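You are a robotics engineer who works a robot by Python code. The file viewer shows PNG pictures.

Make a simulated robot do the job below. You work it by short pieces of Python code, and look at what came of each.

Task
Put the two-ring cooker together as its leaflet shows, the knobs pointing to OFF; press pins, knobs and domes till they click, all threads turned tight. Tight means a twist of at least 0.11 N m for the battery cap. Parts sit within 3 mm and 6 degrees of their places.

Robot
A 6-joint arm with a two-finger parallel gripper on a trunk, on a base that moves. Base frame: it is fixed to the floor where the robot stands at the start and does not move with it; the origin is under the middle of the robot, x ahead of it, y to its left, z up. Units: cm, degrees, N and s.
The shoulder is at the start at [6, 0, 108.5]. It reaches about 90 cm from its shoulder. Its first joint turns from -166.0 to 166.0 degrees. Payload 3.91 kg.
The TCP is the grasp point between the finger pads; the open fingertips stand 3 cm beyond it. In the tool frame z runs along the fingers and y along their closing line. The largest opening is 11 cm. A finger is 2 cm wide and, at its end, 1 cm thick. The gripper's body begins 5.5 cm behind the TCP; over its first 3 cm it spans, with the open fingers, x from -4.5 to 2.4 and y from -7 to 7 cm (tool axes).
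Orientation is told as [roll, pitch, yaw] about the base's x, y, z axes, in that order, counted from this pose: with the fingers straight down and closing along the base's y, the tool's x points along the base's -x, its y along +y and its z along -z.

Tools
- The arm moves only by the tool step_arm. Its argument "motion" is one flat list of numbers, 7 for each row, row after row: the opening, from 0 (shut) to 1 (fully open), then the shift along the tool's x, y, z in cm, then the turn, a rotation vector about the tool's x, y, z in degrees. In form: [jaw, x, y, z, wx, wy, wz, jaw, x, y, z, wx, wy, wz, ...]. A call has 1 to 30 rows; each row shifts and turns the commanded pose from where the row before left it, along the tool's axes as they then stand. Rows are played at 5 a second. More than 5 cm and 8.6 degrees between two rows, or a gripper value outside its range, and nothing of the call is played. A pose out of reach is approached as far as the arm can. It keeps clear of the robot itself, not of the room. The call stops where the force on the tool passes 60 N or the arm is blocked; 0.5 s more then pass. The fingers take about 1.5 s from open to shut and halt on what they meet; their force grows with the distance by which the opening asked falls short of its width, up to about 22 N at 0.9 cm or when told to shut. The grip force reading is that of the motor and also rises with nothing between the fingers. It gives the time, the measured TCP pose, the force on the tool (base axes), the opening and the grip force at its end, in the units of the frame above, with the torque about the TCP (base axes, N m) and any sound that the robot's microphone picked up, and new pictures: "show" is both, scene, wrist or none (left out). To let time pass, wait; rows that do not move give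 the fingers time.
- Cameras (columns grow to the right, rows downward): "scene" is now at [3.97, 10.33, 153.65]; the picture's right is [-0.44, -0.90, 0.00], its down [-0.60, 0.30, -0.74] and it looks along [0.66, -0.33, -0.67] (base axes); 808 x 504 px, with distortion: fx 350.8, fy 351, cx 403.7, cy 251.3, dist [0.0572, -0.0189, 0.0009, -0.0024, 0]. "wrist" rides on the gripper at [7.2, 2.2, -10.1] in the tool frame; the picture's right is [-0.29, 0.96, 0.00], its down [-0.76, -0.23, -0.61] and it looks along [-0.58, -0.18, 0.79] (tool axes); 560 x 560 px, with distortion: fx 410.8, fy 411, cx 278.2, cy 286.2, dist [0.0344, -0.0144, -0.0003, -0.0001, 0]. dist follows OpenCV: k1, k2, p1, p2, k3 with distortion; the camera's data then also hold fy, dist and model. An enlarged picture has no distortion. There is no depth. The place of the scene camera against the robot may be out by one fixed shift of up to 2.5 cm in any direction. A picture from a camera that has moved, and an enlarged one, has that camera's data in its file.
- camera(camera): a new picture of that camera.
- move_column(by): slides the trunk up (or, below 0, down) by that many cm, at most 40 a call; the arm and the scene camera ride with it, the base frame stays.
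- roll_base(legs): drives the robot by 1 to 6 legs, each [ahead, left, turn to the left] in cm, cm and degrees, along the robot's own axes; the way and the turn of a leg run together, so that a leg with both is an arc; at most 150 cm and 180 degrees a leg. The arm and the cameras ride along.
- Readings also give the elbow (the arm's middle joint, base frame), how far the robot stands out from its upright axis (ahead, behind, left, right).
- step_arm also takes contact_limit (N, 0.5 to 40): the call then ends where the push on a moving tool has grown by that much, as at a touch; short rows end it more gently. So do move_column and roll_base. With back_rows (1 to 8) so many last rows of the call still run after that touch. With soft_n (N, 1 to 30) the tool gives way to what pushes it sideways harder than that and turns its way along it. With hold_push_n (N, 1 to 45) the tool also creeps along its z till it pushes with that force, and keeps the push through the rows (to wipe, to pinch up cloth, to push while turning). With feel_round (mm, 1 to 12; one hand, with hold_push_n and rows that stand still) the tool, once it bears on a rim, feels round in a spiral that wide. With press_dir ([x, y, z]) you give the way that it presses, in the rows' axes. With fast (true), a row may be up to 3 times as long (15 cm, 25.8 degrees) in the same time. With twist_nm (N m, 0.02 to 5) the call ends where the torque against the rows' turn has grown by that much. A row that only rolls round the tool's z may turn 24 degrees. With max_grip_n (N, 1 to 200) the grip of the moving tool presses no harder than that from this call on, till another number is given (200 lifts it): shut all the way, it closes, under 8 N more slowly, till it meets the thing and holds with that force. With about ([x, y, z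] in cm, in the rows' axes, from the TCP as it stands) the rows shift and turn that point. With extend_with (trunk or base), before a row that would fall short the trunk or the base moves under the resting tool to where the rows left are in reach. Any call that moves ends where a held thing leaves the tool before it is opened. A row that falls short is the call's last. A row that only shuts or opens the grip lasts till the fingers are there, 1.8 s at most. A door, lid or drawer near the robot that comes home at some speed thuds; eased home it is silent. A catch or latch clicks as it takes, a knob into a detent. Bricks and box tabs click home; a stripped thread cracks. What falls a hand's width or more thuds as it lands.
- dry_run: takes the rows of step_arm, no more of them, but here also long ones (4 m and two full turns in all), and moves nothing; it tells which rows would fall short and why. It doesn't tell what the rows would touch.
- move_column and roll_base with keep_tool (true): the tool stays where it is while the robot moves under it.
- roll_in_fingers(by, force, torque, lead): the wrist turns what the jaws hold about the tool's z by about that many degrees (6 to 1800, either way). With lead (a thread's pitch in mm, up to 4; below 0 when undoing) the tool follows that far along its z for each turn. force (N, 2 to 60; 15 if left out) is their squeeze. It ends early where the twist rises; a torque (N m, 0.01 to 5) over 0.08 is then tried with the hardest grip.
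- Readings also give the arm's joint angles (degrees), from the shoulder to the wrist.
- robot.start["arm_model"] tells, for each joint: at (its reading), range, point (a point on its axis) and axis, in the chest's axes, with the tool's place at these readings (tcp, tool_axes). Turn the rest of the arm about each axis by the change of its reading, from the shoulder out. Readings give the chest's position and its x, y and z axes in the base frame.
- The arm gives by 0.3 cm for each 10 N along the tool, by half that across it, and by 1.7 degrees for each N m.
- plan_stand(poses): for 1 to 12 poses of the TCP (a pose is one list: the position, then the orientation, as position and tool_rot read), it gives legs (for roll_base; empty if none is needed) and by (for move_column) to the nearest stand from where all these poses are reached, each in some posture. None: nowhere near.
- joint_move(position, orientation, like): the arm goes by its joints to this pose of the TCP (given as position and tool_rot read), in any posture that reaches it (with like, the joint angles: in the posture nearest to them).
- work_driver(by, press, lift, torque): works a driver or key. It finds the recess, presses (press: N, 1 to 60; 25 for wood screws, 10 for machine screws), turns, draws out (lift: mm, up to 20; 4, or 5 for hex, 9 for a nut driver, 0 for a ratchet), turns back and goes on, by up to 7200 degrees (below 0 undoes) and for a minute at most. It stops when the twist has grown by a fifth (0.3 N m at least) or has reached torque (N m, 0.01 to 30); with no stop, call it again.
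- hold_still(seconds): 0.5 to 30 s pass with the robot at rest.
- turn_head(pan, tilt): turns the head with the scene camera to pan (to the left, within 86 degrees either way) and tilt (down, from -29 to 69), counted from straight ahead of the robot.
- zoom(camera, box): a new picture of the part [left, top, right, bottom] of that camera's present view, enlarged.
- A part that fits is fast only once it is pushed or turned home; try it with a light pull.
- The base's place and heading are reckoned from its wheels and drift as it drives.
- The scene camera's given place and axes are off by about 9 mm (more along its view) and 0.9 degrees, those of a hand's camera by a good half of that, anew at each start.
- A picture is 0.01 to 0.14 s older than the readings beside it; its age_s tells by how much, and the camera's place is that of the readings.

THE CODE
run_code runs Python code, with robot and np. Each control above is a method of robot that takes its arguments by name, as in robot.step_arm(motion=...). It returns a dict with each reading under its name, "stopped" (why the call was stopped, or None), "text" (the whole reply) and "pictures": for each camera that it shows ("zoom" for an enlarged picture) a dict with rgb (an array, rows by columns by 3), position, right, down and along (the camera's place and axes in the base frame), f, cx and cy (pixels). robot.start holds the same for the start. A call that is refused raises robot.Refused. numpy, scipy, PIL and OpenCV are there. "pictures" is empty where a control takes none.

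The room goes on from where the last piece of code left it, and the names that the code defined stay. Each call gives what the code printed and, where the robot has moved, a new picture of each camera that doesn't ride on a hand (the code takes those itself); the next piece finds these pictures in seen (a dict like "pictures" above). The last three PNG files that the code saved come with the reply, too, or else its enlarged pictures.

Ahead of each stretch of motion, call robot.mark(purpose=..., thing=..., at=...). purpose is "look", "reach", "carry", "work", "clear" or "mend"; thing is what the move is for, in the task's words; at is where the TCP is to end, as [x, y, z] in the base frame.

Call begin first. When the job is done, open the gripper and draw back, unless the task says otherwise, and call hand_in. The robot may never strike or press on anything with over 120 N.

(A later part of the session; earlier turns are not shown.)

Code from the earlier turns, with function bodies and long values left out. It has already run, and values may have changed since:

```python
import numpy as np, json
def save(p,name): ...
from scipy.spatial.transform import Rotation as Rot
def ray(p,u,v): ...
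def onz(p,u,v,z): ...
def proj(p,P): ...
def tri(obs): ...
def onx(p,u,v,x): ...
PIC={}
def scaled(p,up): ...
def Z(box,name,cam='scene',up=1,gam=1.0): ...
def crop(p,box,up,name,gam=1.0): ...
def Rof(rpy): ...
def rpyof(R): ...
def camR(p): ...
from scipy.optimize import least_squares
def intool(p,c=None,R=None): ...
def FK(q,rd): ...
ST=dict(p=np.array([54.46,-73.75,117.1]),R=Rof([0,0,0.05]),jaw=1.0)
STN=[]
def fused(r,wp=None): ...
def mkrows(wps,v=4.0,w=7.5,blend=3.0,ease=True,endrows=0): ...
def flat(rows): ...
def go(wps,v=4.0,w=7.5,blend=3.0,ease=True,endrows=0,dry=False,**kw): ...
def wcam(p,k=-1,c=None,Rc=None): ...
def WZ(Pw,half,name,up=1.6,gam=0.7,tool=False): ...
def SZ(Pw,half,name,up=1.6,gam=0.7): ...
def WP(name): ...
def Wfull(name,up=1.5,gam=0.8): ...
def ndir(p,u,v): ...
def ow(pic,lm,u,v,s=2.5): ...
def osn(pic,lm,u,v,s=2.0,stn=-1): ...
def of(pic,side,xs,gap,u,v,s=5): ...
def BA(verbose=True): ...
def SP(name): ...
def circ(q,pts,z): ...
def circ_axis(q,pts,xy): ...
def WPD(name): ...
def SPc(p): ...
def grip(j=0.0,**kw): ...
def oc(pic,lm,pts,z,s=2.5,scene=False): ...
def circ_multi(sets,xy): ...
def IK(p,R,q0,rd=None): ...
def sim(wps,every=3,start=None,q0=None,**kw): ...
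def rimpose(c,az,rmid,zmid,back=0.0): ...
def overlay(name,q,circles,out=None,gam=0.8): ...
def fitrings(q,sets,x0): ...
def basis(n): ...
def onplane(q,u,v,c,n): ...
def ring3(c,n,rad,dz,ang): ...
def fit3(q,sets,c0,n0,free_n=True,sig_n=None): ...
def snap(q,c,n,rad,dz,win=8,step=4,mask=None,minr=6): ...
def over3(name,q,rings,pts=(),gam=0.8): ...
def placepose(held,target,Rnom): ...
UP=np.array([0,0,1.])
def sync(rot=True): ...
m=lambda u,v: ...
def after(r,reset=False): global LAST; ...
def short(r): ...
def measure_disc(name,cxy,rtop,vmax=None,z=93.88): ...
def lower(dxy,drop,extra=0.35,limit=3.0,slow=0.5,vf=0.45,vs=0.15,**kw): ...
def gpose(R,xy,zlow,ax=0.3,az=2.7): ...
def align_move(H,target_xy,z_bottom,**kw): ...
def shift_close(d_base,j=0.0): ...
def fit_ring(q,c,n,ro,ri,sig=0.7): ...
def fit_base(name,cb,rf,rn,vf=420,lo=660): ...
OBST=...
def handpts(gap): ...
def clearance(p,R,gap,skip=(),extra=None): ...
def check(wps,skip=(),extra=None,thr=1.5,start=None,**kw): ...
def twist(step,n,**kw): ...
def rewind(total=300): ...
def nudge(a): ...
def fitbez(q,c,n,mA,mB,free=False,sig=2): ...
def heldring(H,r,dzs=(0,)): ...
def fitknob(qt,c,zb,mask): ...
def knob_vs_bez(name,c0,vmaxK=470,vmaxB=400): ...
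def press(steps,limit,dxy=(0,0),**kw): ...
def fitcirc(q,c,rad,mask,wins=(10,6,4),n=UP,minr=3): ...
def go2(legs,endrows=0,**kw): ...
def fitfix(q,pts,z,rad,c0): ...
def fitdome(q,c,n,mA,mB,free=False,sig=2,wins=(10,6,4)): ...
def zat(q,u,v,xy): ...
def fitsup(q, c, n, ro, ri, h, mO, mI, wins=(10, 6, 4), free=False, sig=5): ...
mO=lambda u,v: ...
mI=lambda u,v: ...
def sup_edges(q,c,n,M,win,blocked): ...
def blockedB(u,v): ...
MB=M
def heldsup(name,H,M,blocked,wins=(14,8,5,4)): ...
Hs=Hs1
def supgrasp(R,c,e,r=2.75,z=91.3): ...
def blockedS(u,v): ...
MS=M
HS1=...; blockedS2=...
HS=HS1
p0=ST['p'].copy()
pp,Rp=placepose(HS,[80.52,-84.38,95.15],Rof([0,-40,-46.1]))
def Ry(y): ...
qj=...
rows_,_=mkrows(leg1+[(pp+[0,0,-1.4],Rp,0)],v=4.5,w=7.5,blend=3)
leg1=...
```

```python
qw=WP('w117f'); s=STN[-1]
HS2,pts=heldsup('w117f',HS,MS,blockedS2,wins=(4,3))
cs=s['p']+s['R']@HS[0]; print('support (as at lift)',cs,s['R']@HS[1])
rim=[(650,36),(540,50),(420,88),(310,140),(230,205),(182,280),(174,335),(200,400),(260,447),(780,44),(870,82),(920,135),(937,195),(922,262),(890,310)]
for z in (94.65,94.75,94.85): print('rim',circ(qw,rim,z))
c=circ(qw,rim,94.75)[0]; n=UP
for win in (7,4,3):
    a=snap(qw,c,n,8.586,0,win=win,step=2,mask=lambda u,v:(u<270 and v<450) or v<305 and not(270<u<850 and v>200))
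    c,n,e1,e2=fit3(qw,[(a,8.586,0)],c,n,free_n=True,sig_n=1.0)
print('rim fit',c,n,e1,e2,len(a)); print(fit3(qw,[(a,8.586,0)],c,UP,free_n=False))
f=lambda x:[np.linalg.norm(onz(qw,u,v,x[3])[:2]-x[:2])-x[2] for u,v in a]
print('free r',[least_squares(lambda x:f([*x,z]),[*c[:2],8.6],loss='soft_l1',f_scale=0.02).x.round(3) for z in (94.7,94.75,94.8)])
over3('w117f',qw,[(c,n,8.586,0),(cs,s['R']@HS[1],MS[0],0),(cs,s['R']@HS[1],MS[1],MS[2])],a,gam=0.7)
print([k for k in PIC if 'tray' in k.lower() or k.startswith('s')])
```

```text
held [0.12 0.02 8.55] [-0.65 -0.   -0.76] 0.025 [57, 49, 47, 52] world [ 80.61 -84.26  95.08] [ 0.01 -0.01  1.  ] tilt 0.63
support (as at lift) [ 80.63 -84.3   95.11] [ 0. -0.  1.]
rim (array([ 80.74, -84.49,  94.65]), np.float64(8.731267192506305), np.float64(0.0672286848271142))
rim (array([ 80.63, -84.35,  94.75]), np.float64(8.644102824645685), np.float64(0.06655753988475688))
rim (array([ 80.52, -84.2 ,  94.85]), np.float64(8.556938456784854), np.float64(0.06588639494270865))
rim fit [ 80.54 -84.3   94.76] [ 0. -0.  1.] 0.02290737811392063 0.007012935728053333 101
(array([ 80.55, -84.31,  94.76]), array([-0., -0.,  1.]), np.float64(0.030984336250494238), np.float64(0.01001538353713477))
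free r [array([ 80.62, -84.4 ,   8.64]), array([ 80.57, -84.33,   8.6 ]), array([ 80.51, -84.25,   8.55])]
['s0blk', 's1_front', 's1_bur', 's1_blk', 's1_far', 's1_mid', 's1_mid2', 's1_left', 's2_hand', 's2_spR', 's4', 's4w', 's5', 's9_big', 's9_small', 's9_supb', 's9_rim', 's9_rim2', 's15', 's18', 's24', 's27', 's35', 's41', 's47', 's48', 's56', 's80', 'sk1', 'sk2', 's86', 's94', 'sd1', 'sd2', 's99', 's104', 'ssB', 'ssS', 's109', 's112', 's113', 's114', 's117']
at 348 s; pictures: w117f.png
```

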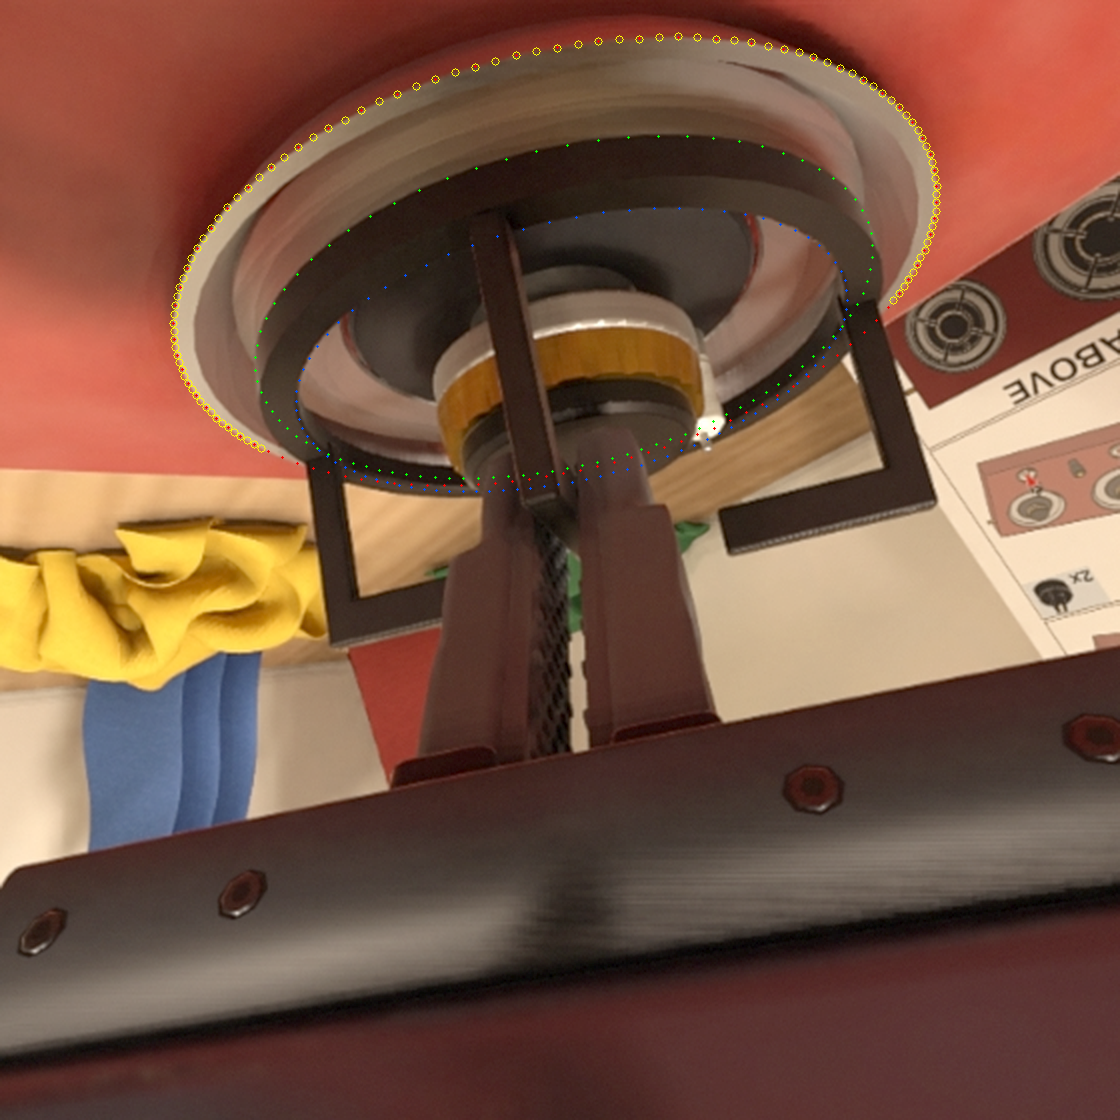

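```python
r=lower([-0.08,-0.06],1.3,extra=0.45,limit=4.0,slow=0.45)
s=STN[-1]; print('support',s['p']+s['R']@HS[0])
Wfull('w118f',up=2.0,gam=0.7); qw=WP('w118f')
HS3,pts=heldsup('w118f',HS,MS,blockedS2,wins=(4,3))
c=np.array([80.55,-84.31,94.76])
for win in (10,6,4):
    a=snap(qw,c,UP,8.586,0,win=win,step=2,mask=lambda u,v:(u<250 and v<470) or v<330 and not(270<u<870 and v>220))
    c,n,e1,e2=fit3(qw,[(a,8.586,0)],c,UP,free_n=False)
print('rim',c,e2)
```

```text
time=350.0 | wrist_force=[0.7, 0.1, -0.8] | wrist_torque=[-0.04, 0.02, -0.02] | finger_gap=0.57 | grip_force=22.2 | joint angles=[39.2, 35.7, 0.0, 94.1, -23.5, 10.8, 28.3] | chest z 108.42 | ["stopped in row 8: the force on the tool changed by as much as was asked; the commanded pose now lies on the row's line, as far along as the tool got"]
stn 118 cmd [ 76.67 -80.49 100.37] [ -0.02 -40.08 -46.09] meas [ 76.67 -80.49 100.37] [  0.09 -40.53 -45.92]
support [ 80.52 -84.43  93.82]
held [0.11 0.02 8.56] [-0.65 -0.   -0.76] 0.041 [38, 48, 51, 62] world [ 80.5  -84.4   93.79] [-0. -0.  1.] tilt 0.14
rim [ 80.58 -84.38  94.72] 0.010336847281928869
at 350 s; pictures: scene, w118f.png
```

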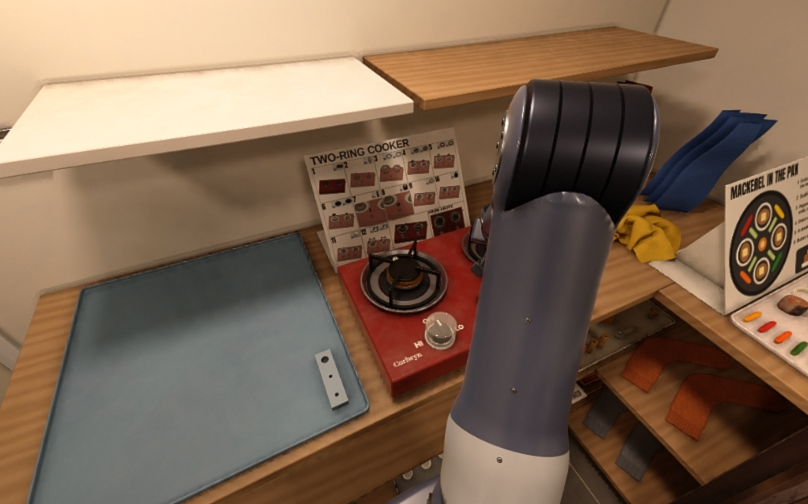

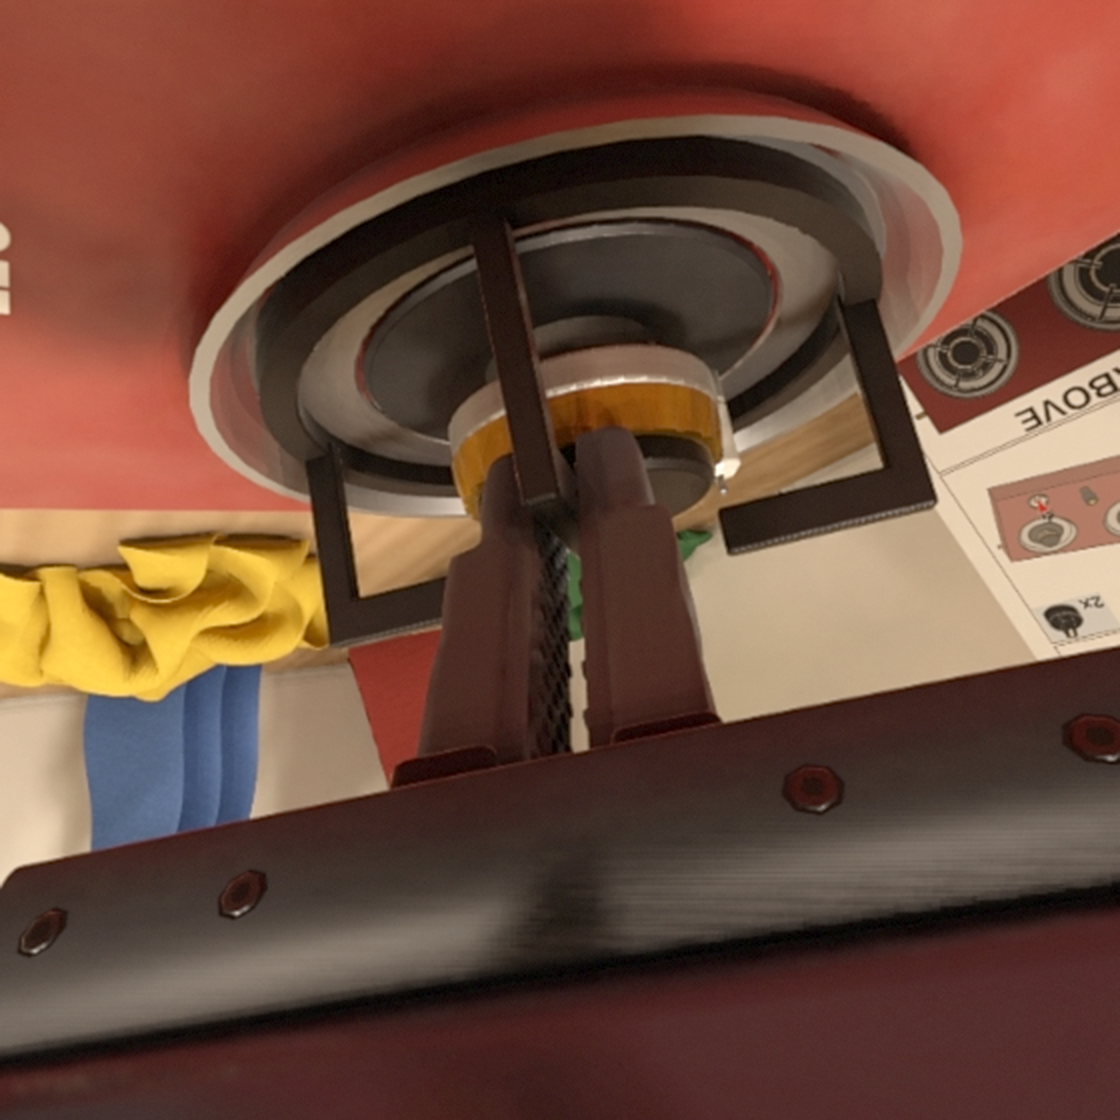

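```python
OBST['supR']=(80.5,-84.38,7.2,99.4)
p0=ST['p'].copy(); ST['jaw']=0.2
path=[(p0+[-0.6,0.6,4.6],None,0.2),([69,-81,108],Rof([0,-32,-46]),0.35),([55,-86,110],Rof([0,-20,-46]),0.5)]
check(path,thr=3.5,v=4.5,w=7.5,blend=2); sim(path,v=4.5,w=7.5,blend=2,every=1); ST['jaw']=0
```

```text
('finger', 'supR') -1.24 at 0 / 20 [ 76.57 -80.39 101.1 ]
('finger', 'burR') 1.12 at 0 / 20 [ 76.57 -80.39 101.1 ]
('cam', 'tube') 3.37 at 0 / 20 [ 76.57 -80.39 101.1 ]
('finger', 'trayR') 3.41 at 0 / 20 [ 76.57 -80.39 101.1 ]
0 [ 76.4  -80.22 102.44] [ 39.  33.  94. -20.  14.  25.] wrist [ 67.25 -70.7  118.13] err 0.00
1 [ 74.89 -80.08 105.41] [ 40.  28.  94. -12.  19.  16.] wrist [ 65.98 -70.83 121.38] err 0.00
2 [ 71.1  -80.67 107.1 ] [44. 24. 94. -2. 27.  3.] wrist [ 63.06 -72.33 124.01] err 0.00
3 [ 67.22 -81.64 108.25] [49. 22. 94.  3. 34. -5.] wrist [ 60.   -74.16 125.92] err 0.00
4 [ 63.28 -83.04 108.82] [ 55.  20.  94.   6.  39. -13.] wrist [ 56.79 -76.33 127.07] err 0.00
5 [ 59.34 -84.45 109.38] [ 61.  20.  93.   8.  45. -19.] wrist [ 53.61 -78.52 128.15] err 0.00
6 [ 56.38 -85.51 109.8 ] [ 65.  20.  91.   9.  49. -23.] wrist [ 51.23 -80.18 128.92] err 0.00
7 [ 55. -86. 110.] [ 67.  20.  90.   9.  51. -25.] wrist [ 50.13 -80.96 129.26] err 0.00
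rows 8 max step 12.276268783852396
at 350 s; pictures: none, as the robot has not moved
```

```python
robot.mark(purpose='clear',thing='small pan support',at=[55,-86,110])
grip(0.2)
r=go(path,v=4.0,w=7.5,blend=1.6)
SZ([80.5,-84.36,95.5],33,'sF1',up=1.7,gam=0.7)
SZ([80.95,-58.92,95.5],42,'sF2',up=1.7,gam=0.7)
p=Z([330,205,610,395],'sF3','scene',up=1.8,gam=0.8)
```

```text
time=350.8 | wrist_force=[-0.1, -0.1, -0.6] | wrist_torque=[-0.01, 0.02, 0.03] | finger_gap=2.19 | grip_force=0.1 | joint angles=[39.1, 35.7, 0.0, 93.8, -22.6, 11.6, 27.4] | chest z 108.42 | ['mean force: [0.07, 0.12, -0.44]']
time=354.0 | wrist_force=[-0.3, -0.6, 0.5] | wrist_torque=[-0.02, 0.0, 0.02] | finger_gap=5.5 | grip_force=0.1 | joint angles=[66.8, 20.3, 0.0, 89.9, 9.2, 51.3, -25.2] | chest z 108.47 | []
stn 119 cmd [ 55. -86. 110.] [ -0. -20. -46.] meas [ 54.94 -86.13 109.92] [  0.23 -20.13 -46.17]
at 354 s; pictures: scene, sF1.png, sF2.png, sF3.png
```

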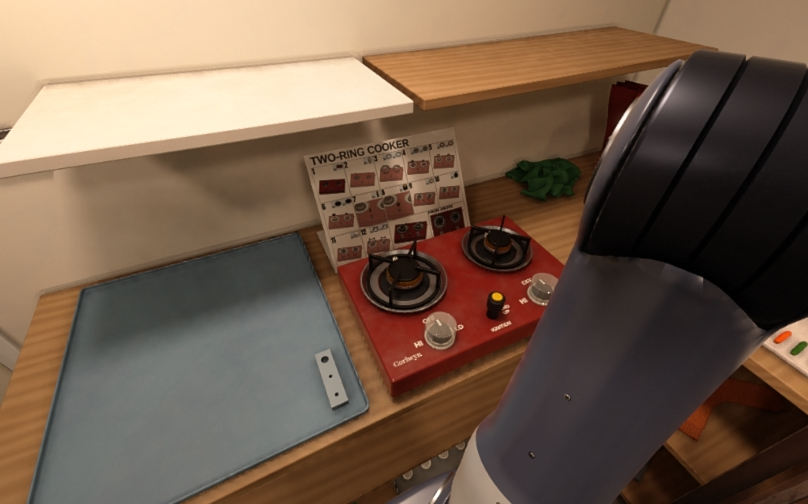

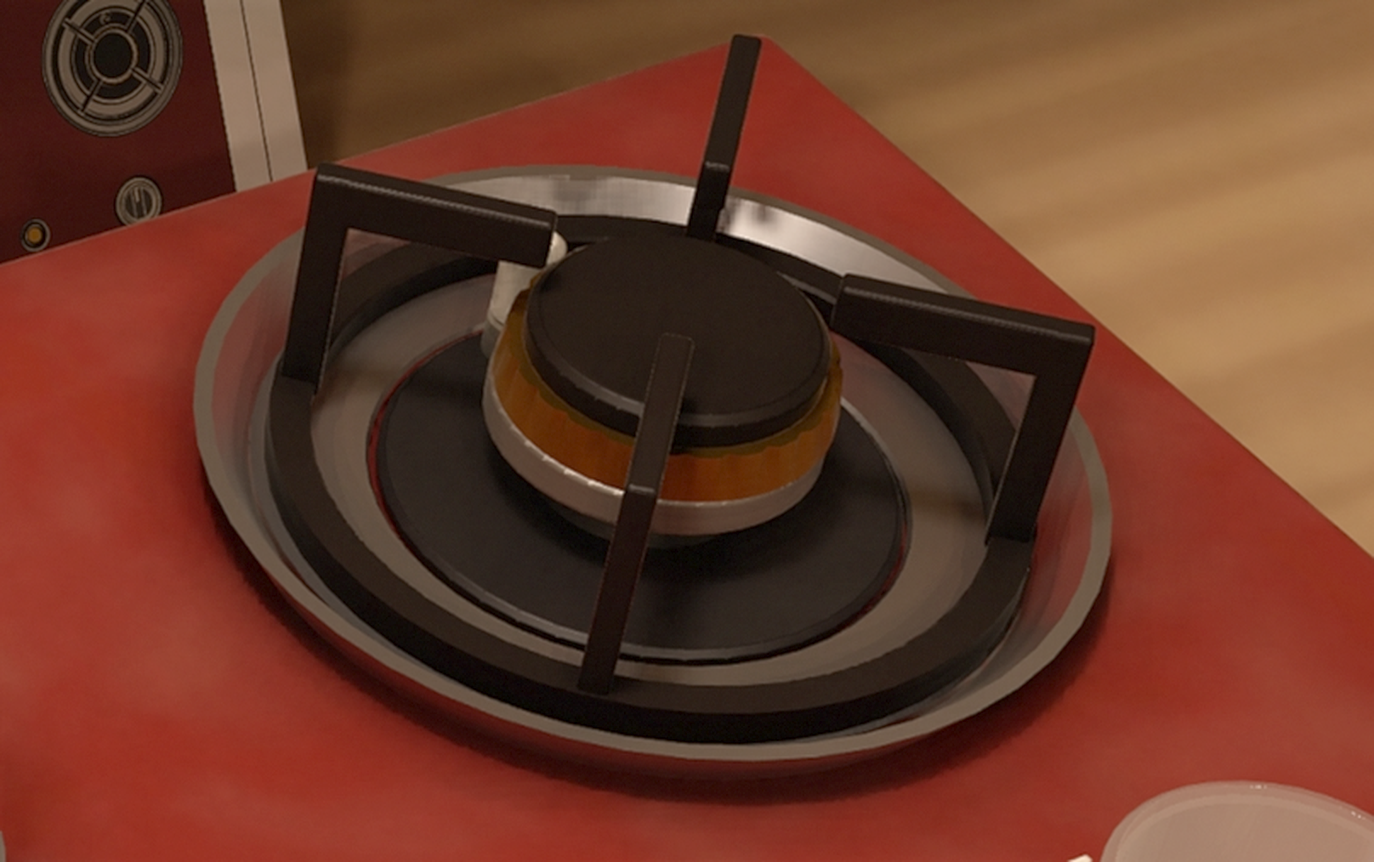

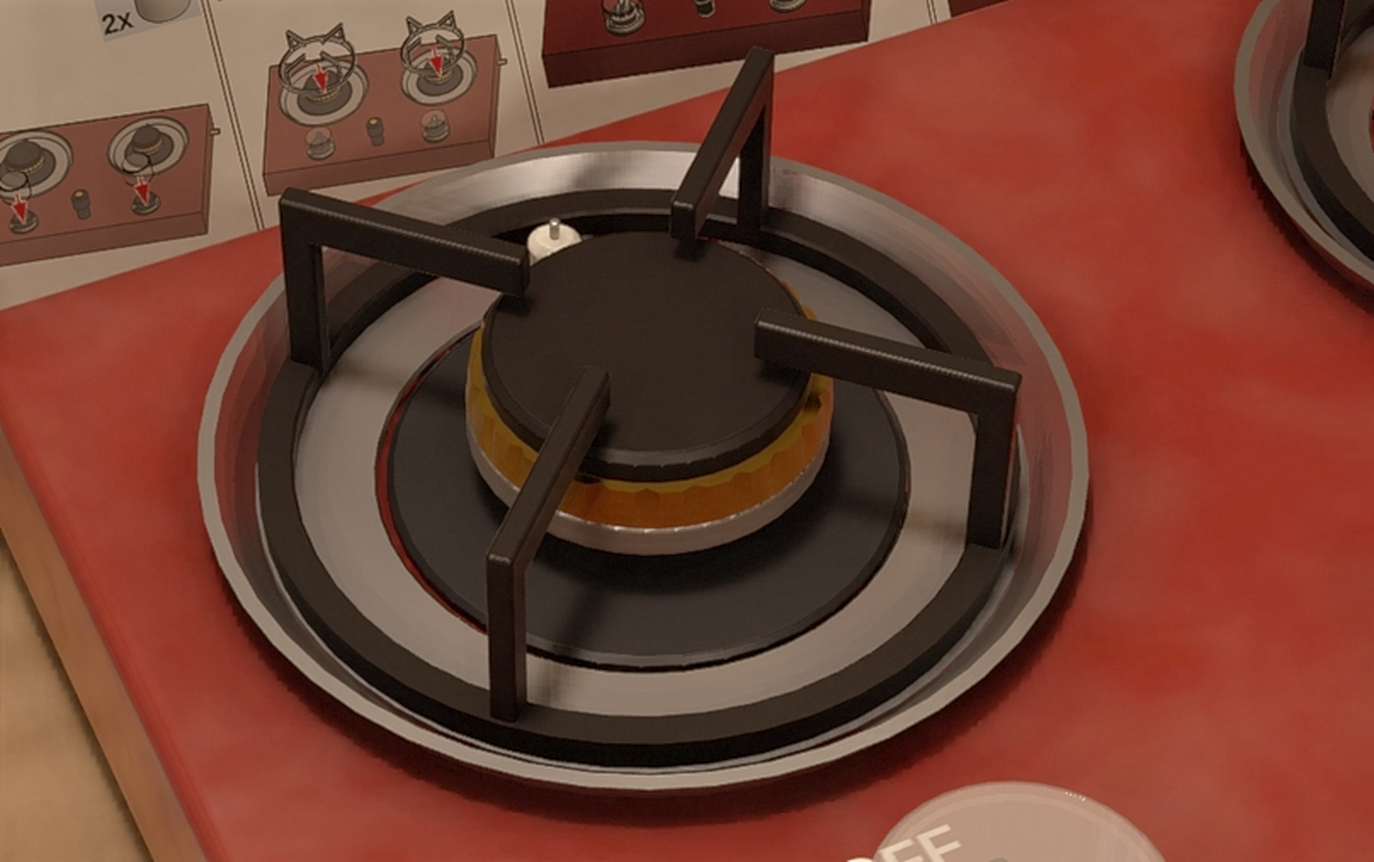

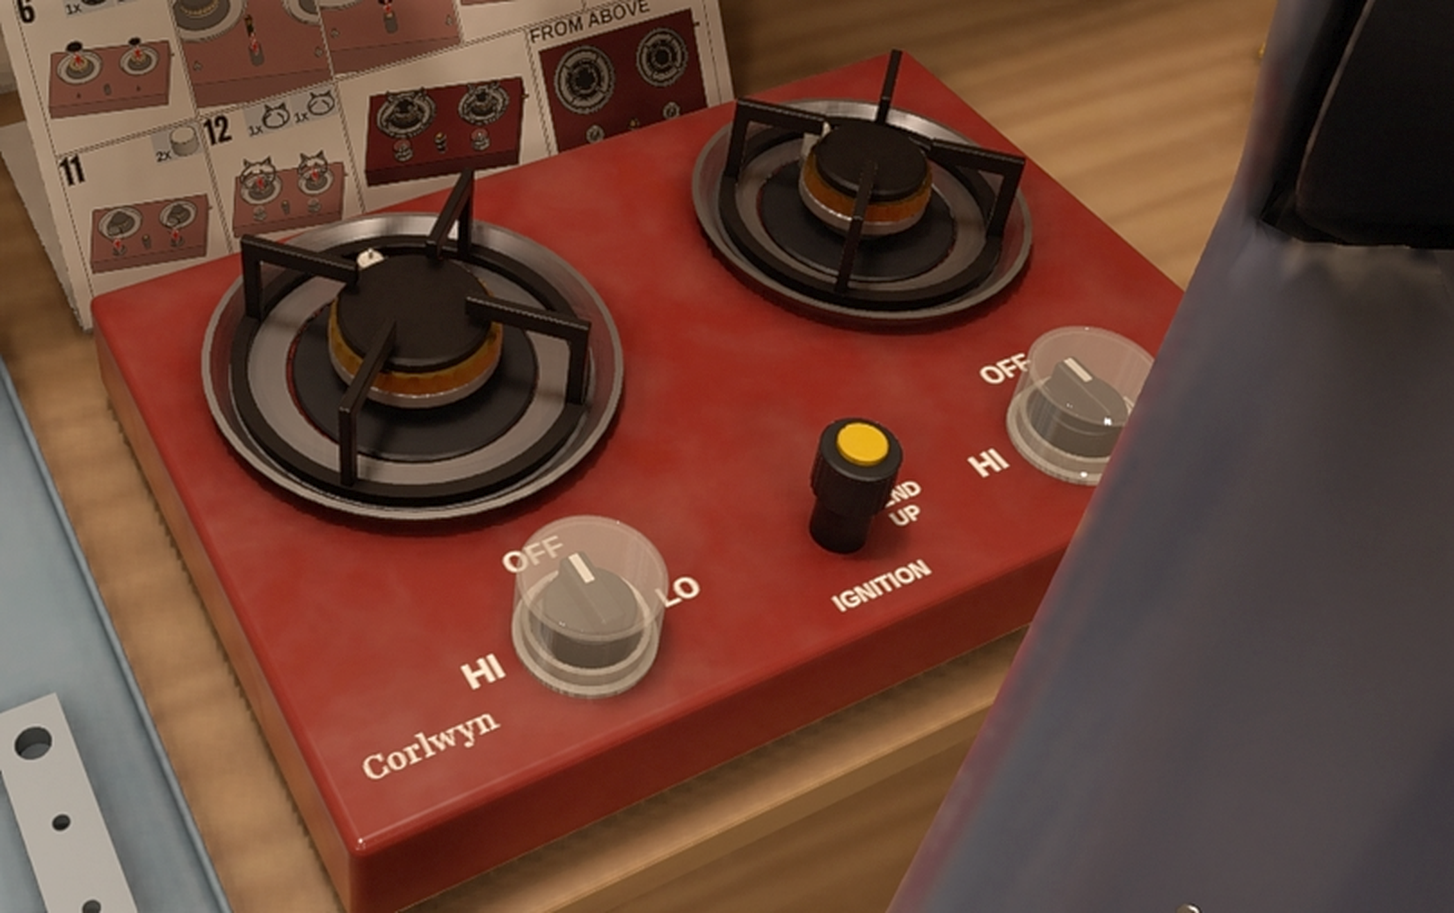

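```python
for nm,c0,Mx,rr,rd,prs,rcap in (('sF1',[80.5,-84.36],MS,8.586,4.6,[(746,37),(325,168),(640,490),(1090,330)],2.75),('sF2',[80.95,-58.92],MB,9.786,5.8,[(762,49),(287,191),(501,560),(1017,377)],3.55)):
    q=SP(nm); print(nm)
    ct,rt,_=fitcirc(q,[*c0,94.76],rr,lambda u,v:v<520,wins=(12,6,4))
    Pp=np.array([onz(q,u,v,99.35) for u,v in prs]); 
    A=np.array([Pp[2,:2]-Pp[0,:2],Pp[1,:2]-Pp[3,:2]]).T; t=np.linalg.solve(A,Pp[1,:2]-Pp[0,:2]); cx=Pp[0,:2]+t[0]*A[:,0]
    print('  prong cross',cx.round(2),'angles',np.degrees(np.arctan2(*(Pp[0]-Pp[2])[1::-1])).round(1),np.degrees(np.arctan2(*(Pp[1]-Pp[3])[1::-1])).round(1))
q=SP('sF1'); print('R disc',circ(q,[(385,450),(410,520),(480,590),(570,632),(690,650),(790,632),(865,585),(897,510),(410,385)],93.88)); print('R hole',circ(q,[(367,450),(395,525),(470,600),(570,648),(690,664),(800,645),(880,590),(912,515),(405,375)],93.78))
print('R ring inner top',circ(q,[(310,420),(325,500),(400,585),(520,650),(680,686),(800,680),(900,640),(975,570),(400,262),(600,222)],94.5))
q=SP('sF2'); print('L disc',circ(q,[(395,470),(420,550),(480,612),(560,645),(660,655),(760,636),(850,578),(898,490),(440,365)],93.88)); print('L hole',circ(q,[(376,470),(405,560),(480,630),(560,662),(660,671),(770,648),(860,590),(911,490),(430,358)],93.78))
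print('L ring inner top',circ(q,[(293,460),(310,560),(380,645),(480,700),(620,717),(760,700),(880,645),(960,560)],94.5))
SZ([64.66,-58.6,95.3],20,'sF4',up=1.1,gam=0.8); Wfull('wF',up=1.5,gam=0.8); SZ([64.22,-84.1,95.3],18,'sF5',up=1.1,gam=0.8)
```

```text
sF1
circle [ 80.5  -84.27  94.76] 8.591 60 0.0255
  prong cross [ 80.6  -84.46] angles -45.8 44.3
sF2
circle [ 80.9  -58.94  94.76] 9.608 56 0.0536
  prong cross [ 81.08 -58.76] angles -45.9 43.8
R disc (array([ 80.45, -84.25,  93.88]), np.float64(4.7953948559640835), np.float64(0.06073912169592344))
R hole (array([ 80.46, -84.24,  93.78]), np.float64(5.077866717434928), np.float64(0.08574394640036154))
R ring inner top (array([ 80.69, -84.45,  94.5 ]), np.float64(6.639212907728217), np.float64(0.2674278818325826))
L disc (array([ 80.94, -58.82,  93.88]), np.float64(5.580209286902267), np.float64(0.05826573959024728))
L hole (array([ 80.97, -58.78,  93.78]), np.float64(5.926838857662241), np.float64(0.02897020646635262))
L ring inner top (array([ 80.81, -58.42,  94.5 ]), np.float64(7.568481996229926), np.float64(0.11939360719959602))
at 354 s; pictures: sF4.png, wF.png, sF5.png
```

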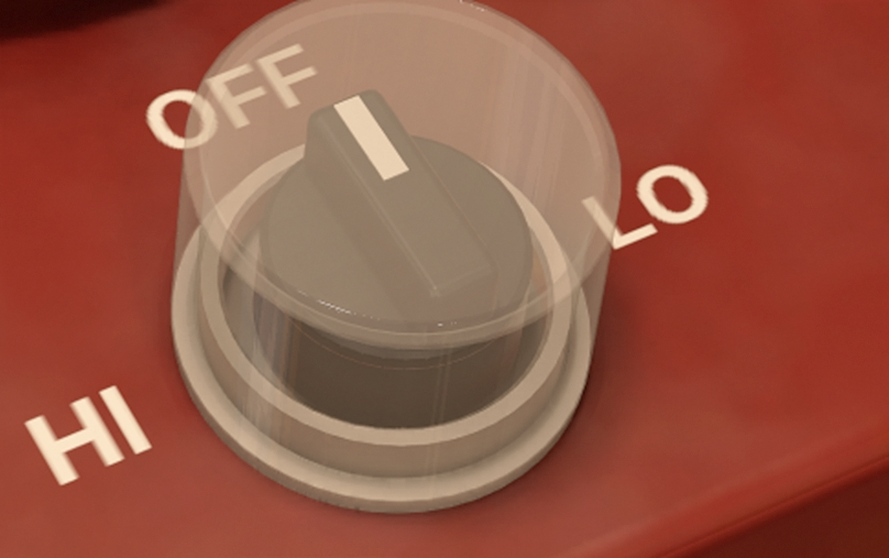

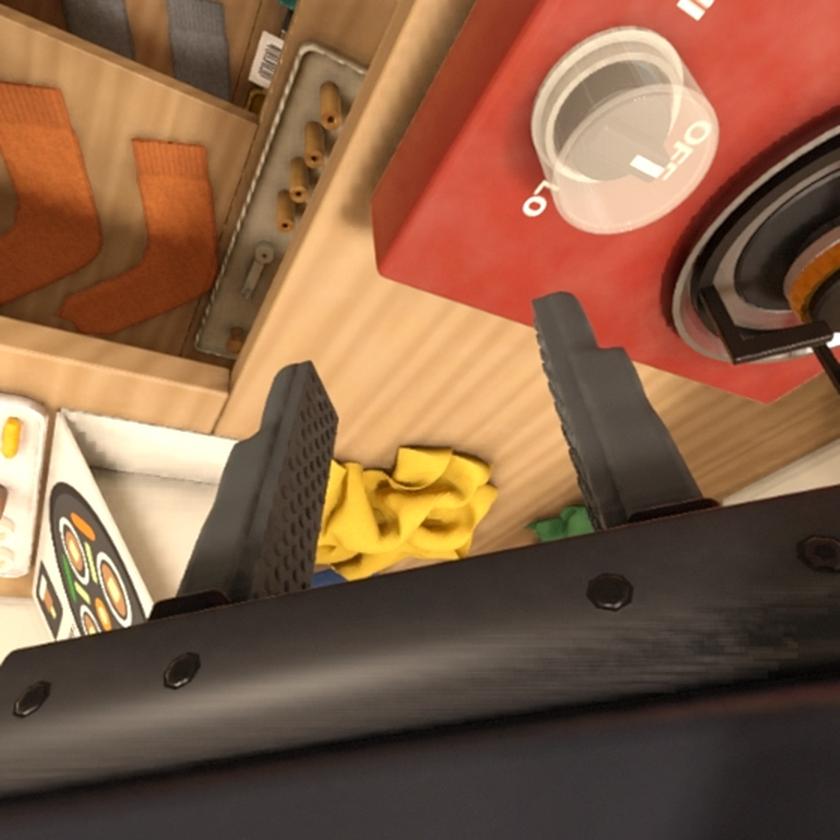

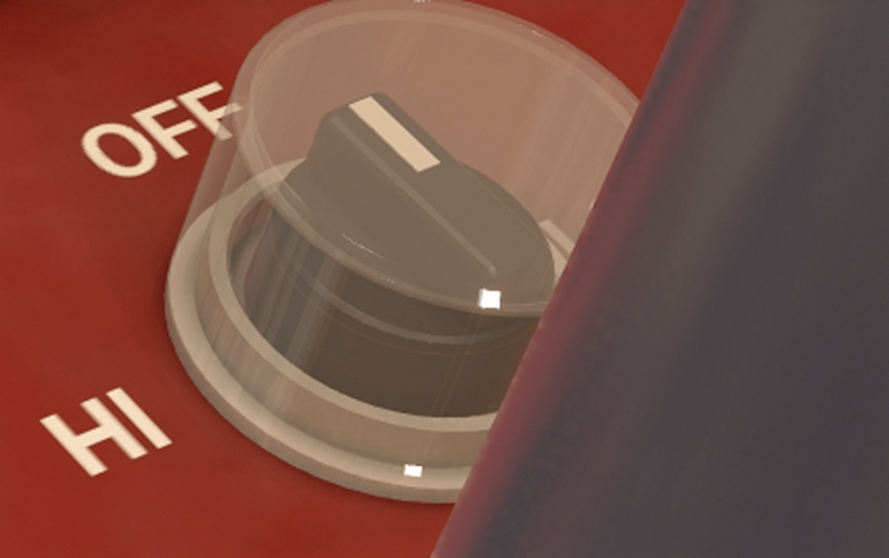

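```python
def fitc(q,pts,z):
    c0,r0,_=circ(q,pts,z); f=lambda x:[np.linalg.norm(onz(q,u,v,z)[:2]-x[:2])-x[2] for u,v in pts]
    s_=least_squares(f,[*c0[:2],r0],loss='soft_l1',f_scale=0.02); return s_.x.round(2),np.sqrt(np.mean(s_.fun**2)).round(3),len(pts)
# wrist pictures at the seat: support ring against the tray's hole and the burner's fixed disc
for nm,H,cc,rh,msk in (('w113f',Hs,[80.95,-58.85],5.95,lambda u,v:(u<470 and v<590) or (u>545 and v<560)),('w118f',HS3,[80.55,-84.4],5.1,lambda u,v:(u<465 and v<440) or (u>530 and v<370))):
    q=WP(nm); s=STN[PIC[nm]['stn']]; print(nm,'support',(s['p']+s['R']@H[0]).round(2))
    fitcirc(q,[*cc,93.78],rh,msk,wins=(8,5,3))
q=WP('w112z'); print('L disc top edge',fitc(q,[(570,83),(450,100),(700,95),(820,145),(930,240),(1000,345),(1033,460),(1020,570),(970,680),(240,215),(150,320),(100,440),(95,540),(125,660)],93.88),'hole',fitc(q,[(580,50),(450,70),(720,62),(850,120),(960,210),(1040,330),(1067,470),(1045,590),(980,710),(235,180),(135,295),(82,430),(78,540),(110,660),(165,745)],93.78))
# scene pictures: fitted support ring (four edges) against the tray's hole
for nm,cc,Mx,rh in (('sF1',[80.5,-84.3],MS,5.1),('sF2',[80.97,-58.8],MB,5.95)):
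    q=SP(nm); c=np.array([*cc,93.8])
    for win in (8,5,4):
        E=sup_edges(q,c,UP,Mx,win,lambda u,v:False); E=[E[1],E[2],E[3]]
        f=lambda x:[np.linalg.norm(onz(q,u,v,93.8+dz)[:2]-x)-rad for pts,rad,dz in E for u,v in pts]
        s_=least_squares(f,c[:2],loss='cauchy',f_scale=0.03); c=np.r_[s_.x,93.8]
    print(nm,'support',c.round(2),np.median(np.abs(s_.fun)).round(3))
    ch,rh2,a=fitcirc(q,[*cc,93.78],rh,lambda u,v:v>380,wins=(8,5,3))
    over3(nm,q,[(c,UP,Mx[0],Mx[2]),(c,UP,Mx[1],Mx[2]),(c,UP,Mx[1],0),(ch,UP,rh2,0)],gam=0.6)
```

```text
w113f support [ 80.94 -58.84  93.88]
circle [ 80.93 -58.88  93.78] 5.941 70 0.0076
w118f support [ 80.5  -84.4   93.79]
circle [ 80.43 -84.19  93.78] 5.013 71 0.0197
L disc top edge (array([ 80.94, -58.95,   5.6 ]), np.float64(0.037), 14) hole (array([ 80.92, -58.85,   5.93]), np.float64(0.022), 15)
sF1 support [ 80.46 -84.35  93.8 ] 0.03
circle [ 80.49 -84.26  93.78] 5.165 75 0.0103
sF2 support [ 81.01 -58.67  93.8 ] 0.026
circle [ 80.97 -58.75  93.78] 5.961 75 0.0098
at 354 s; pictures: sF1.png, sF2.png
```

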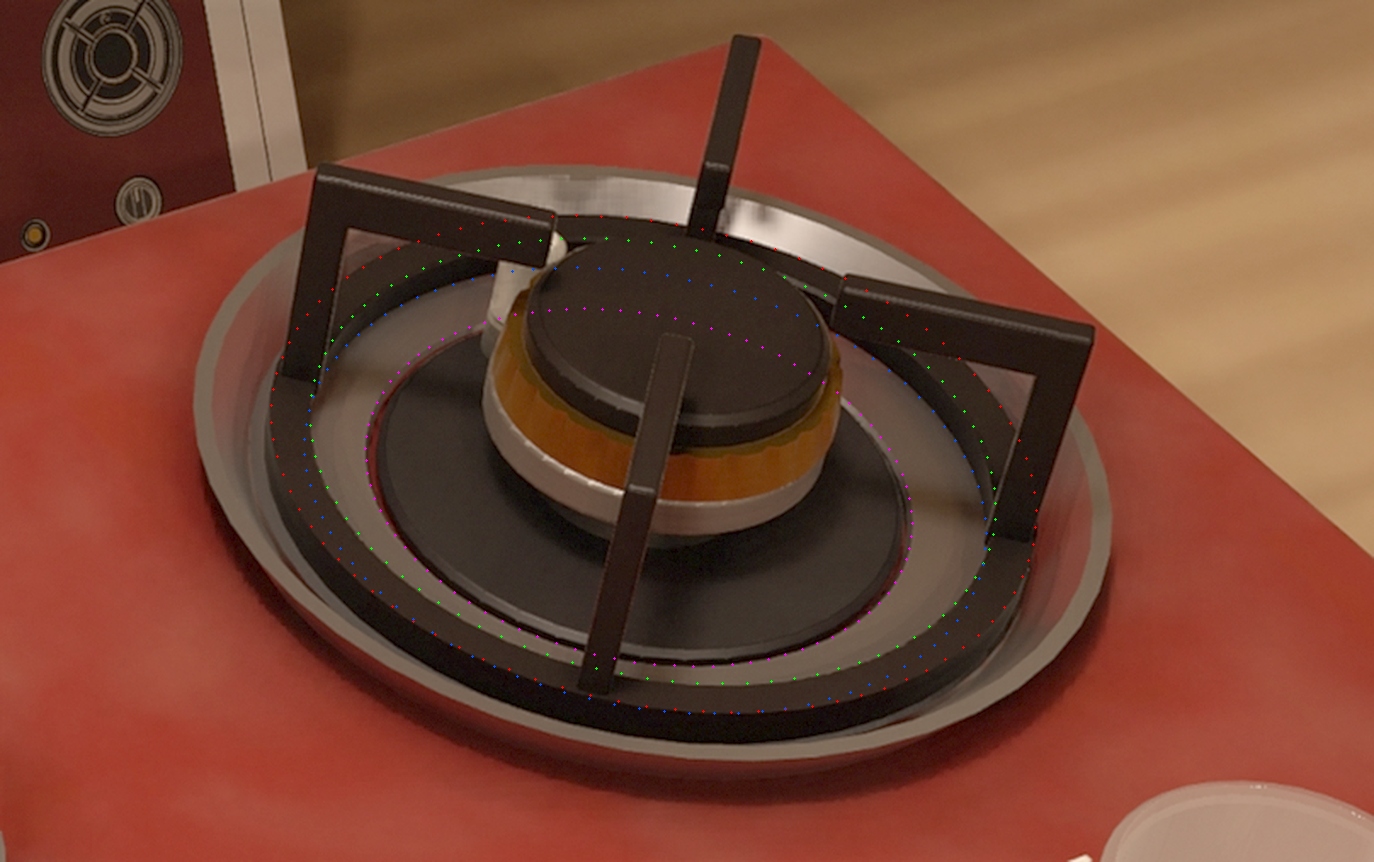

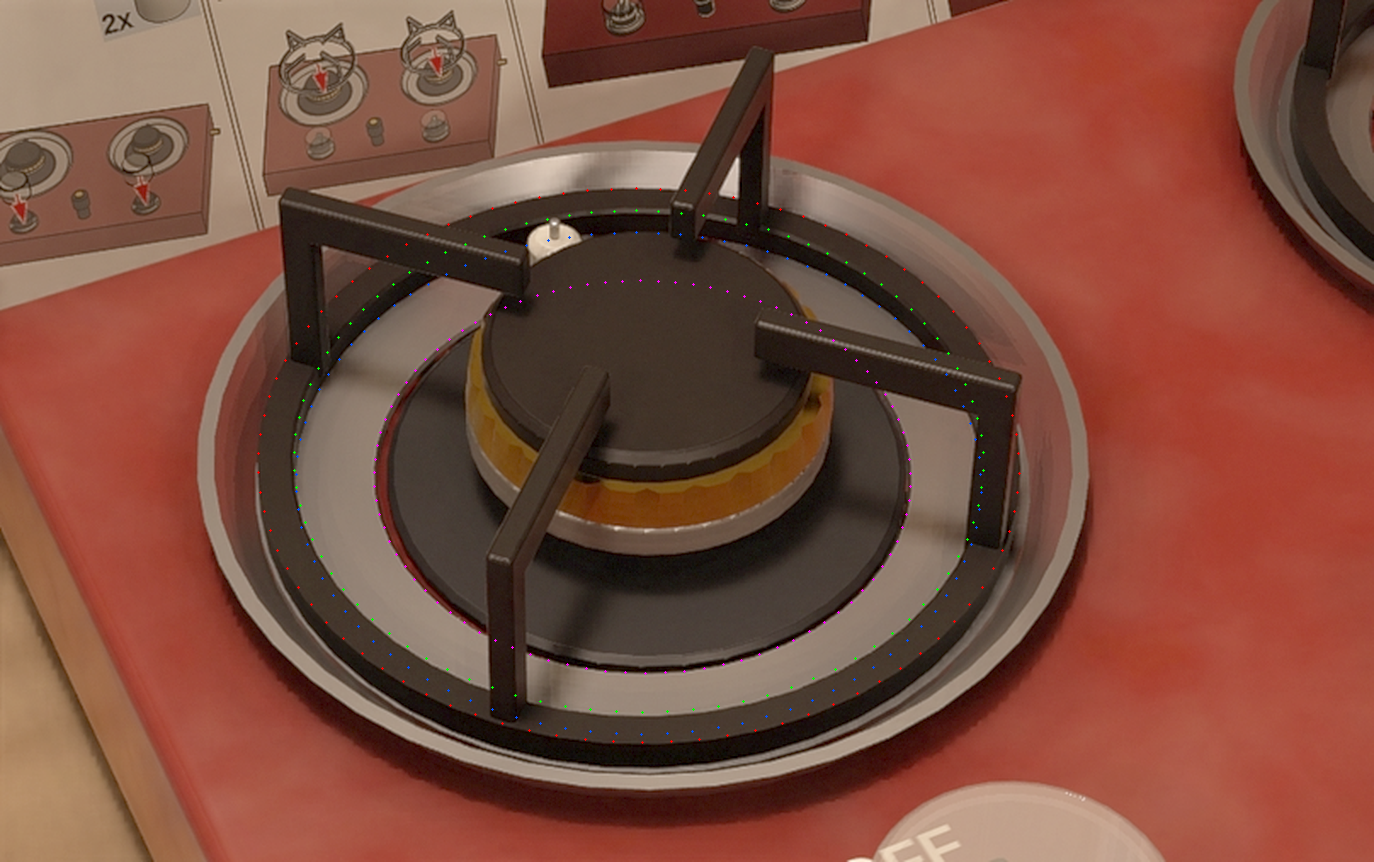

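Request:
hand_in()

```text
Handed in.
```

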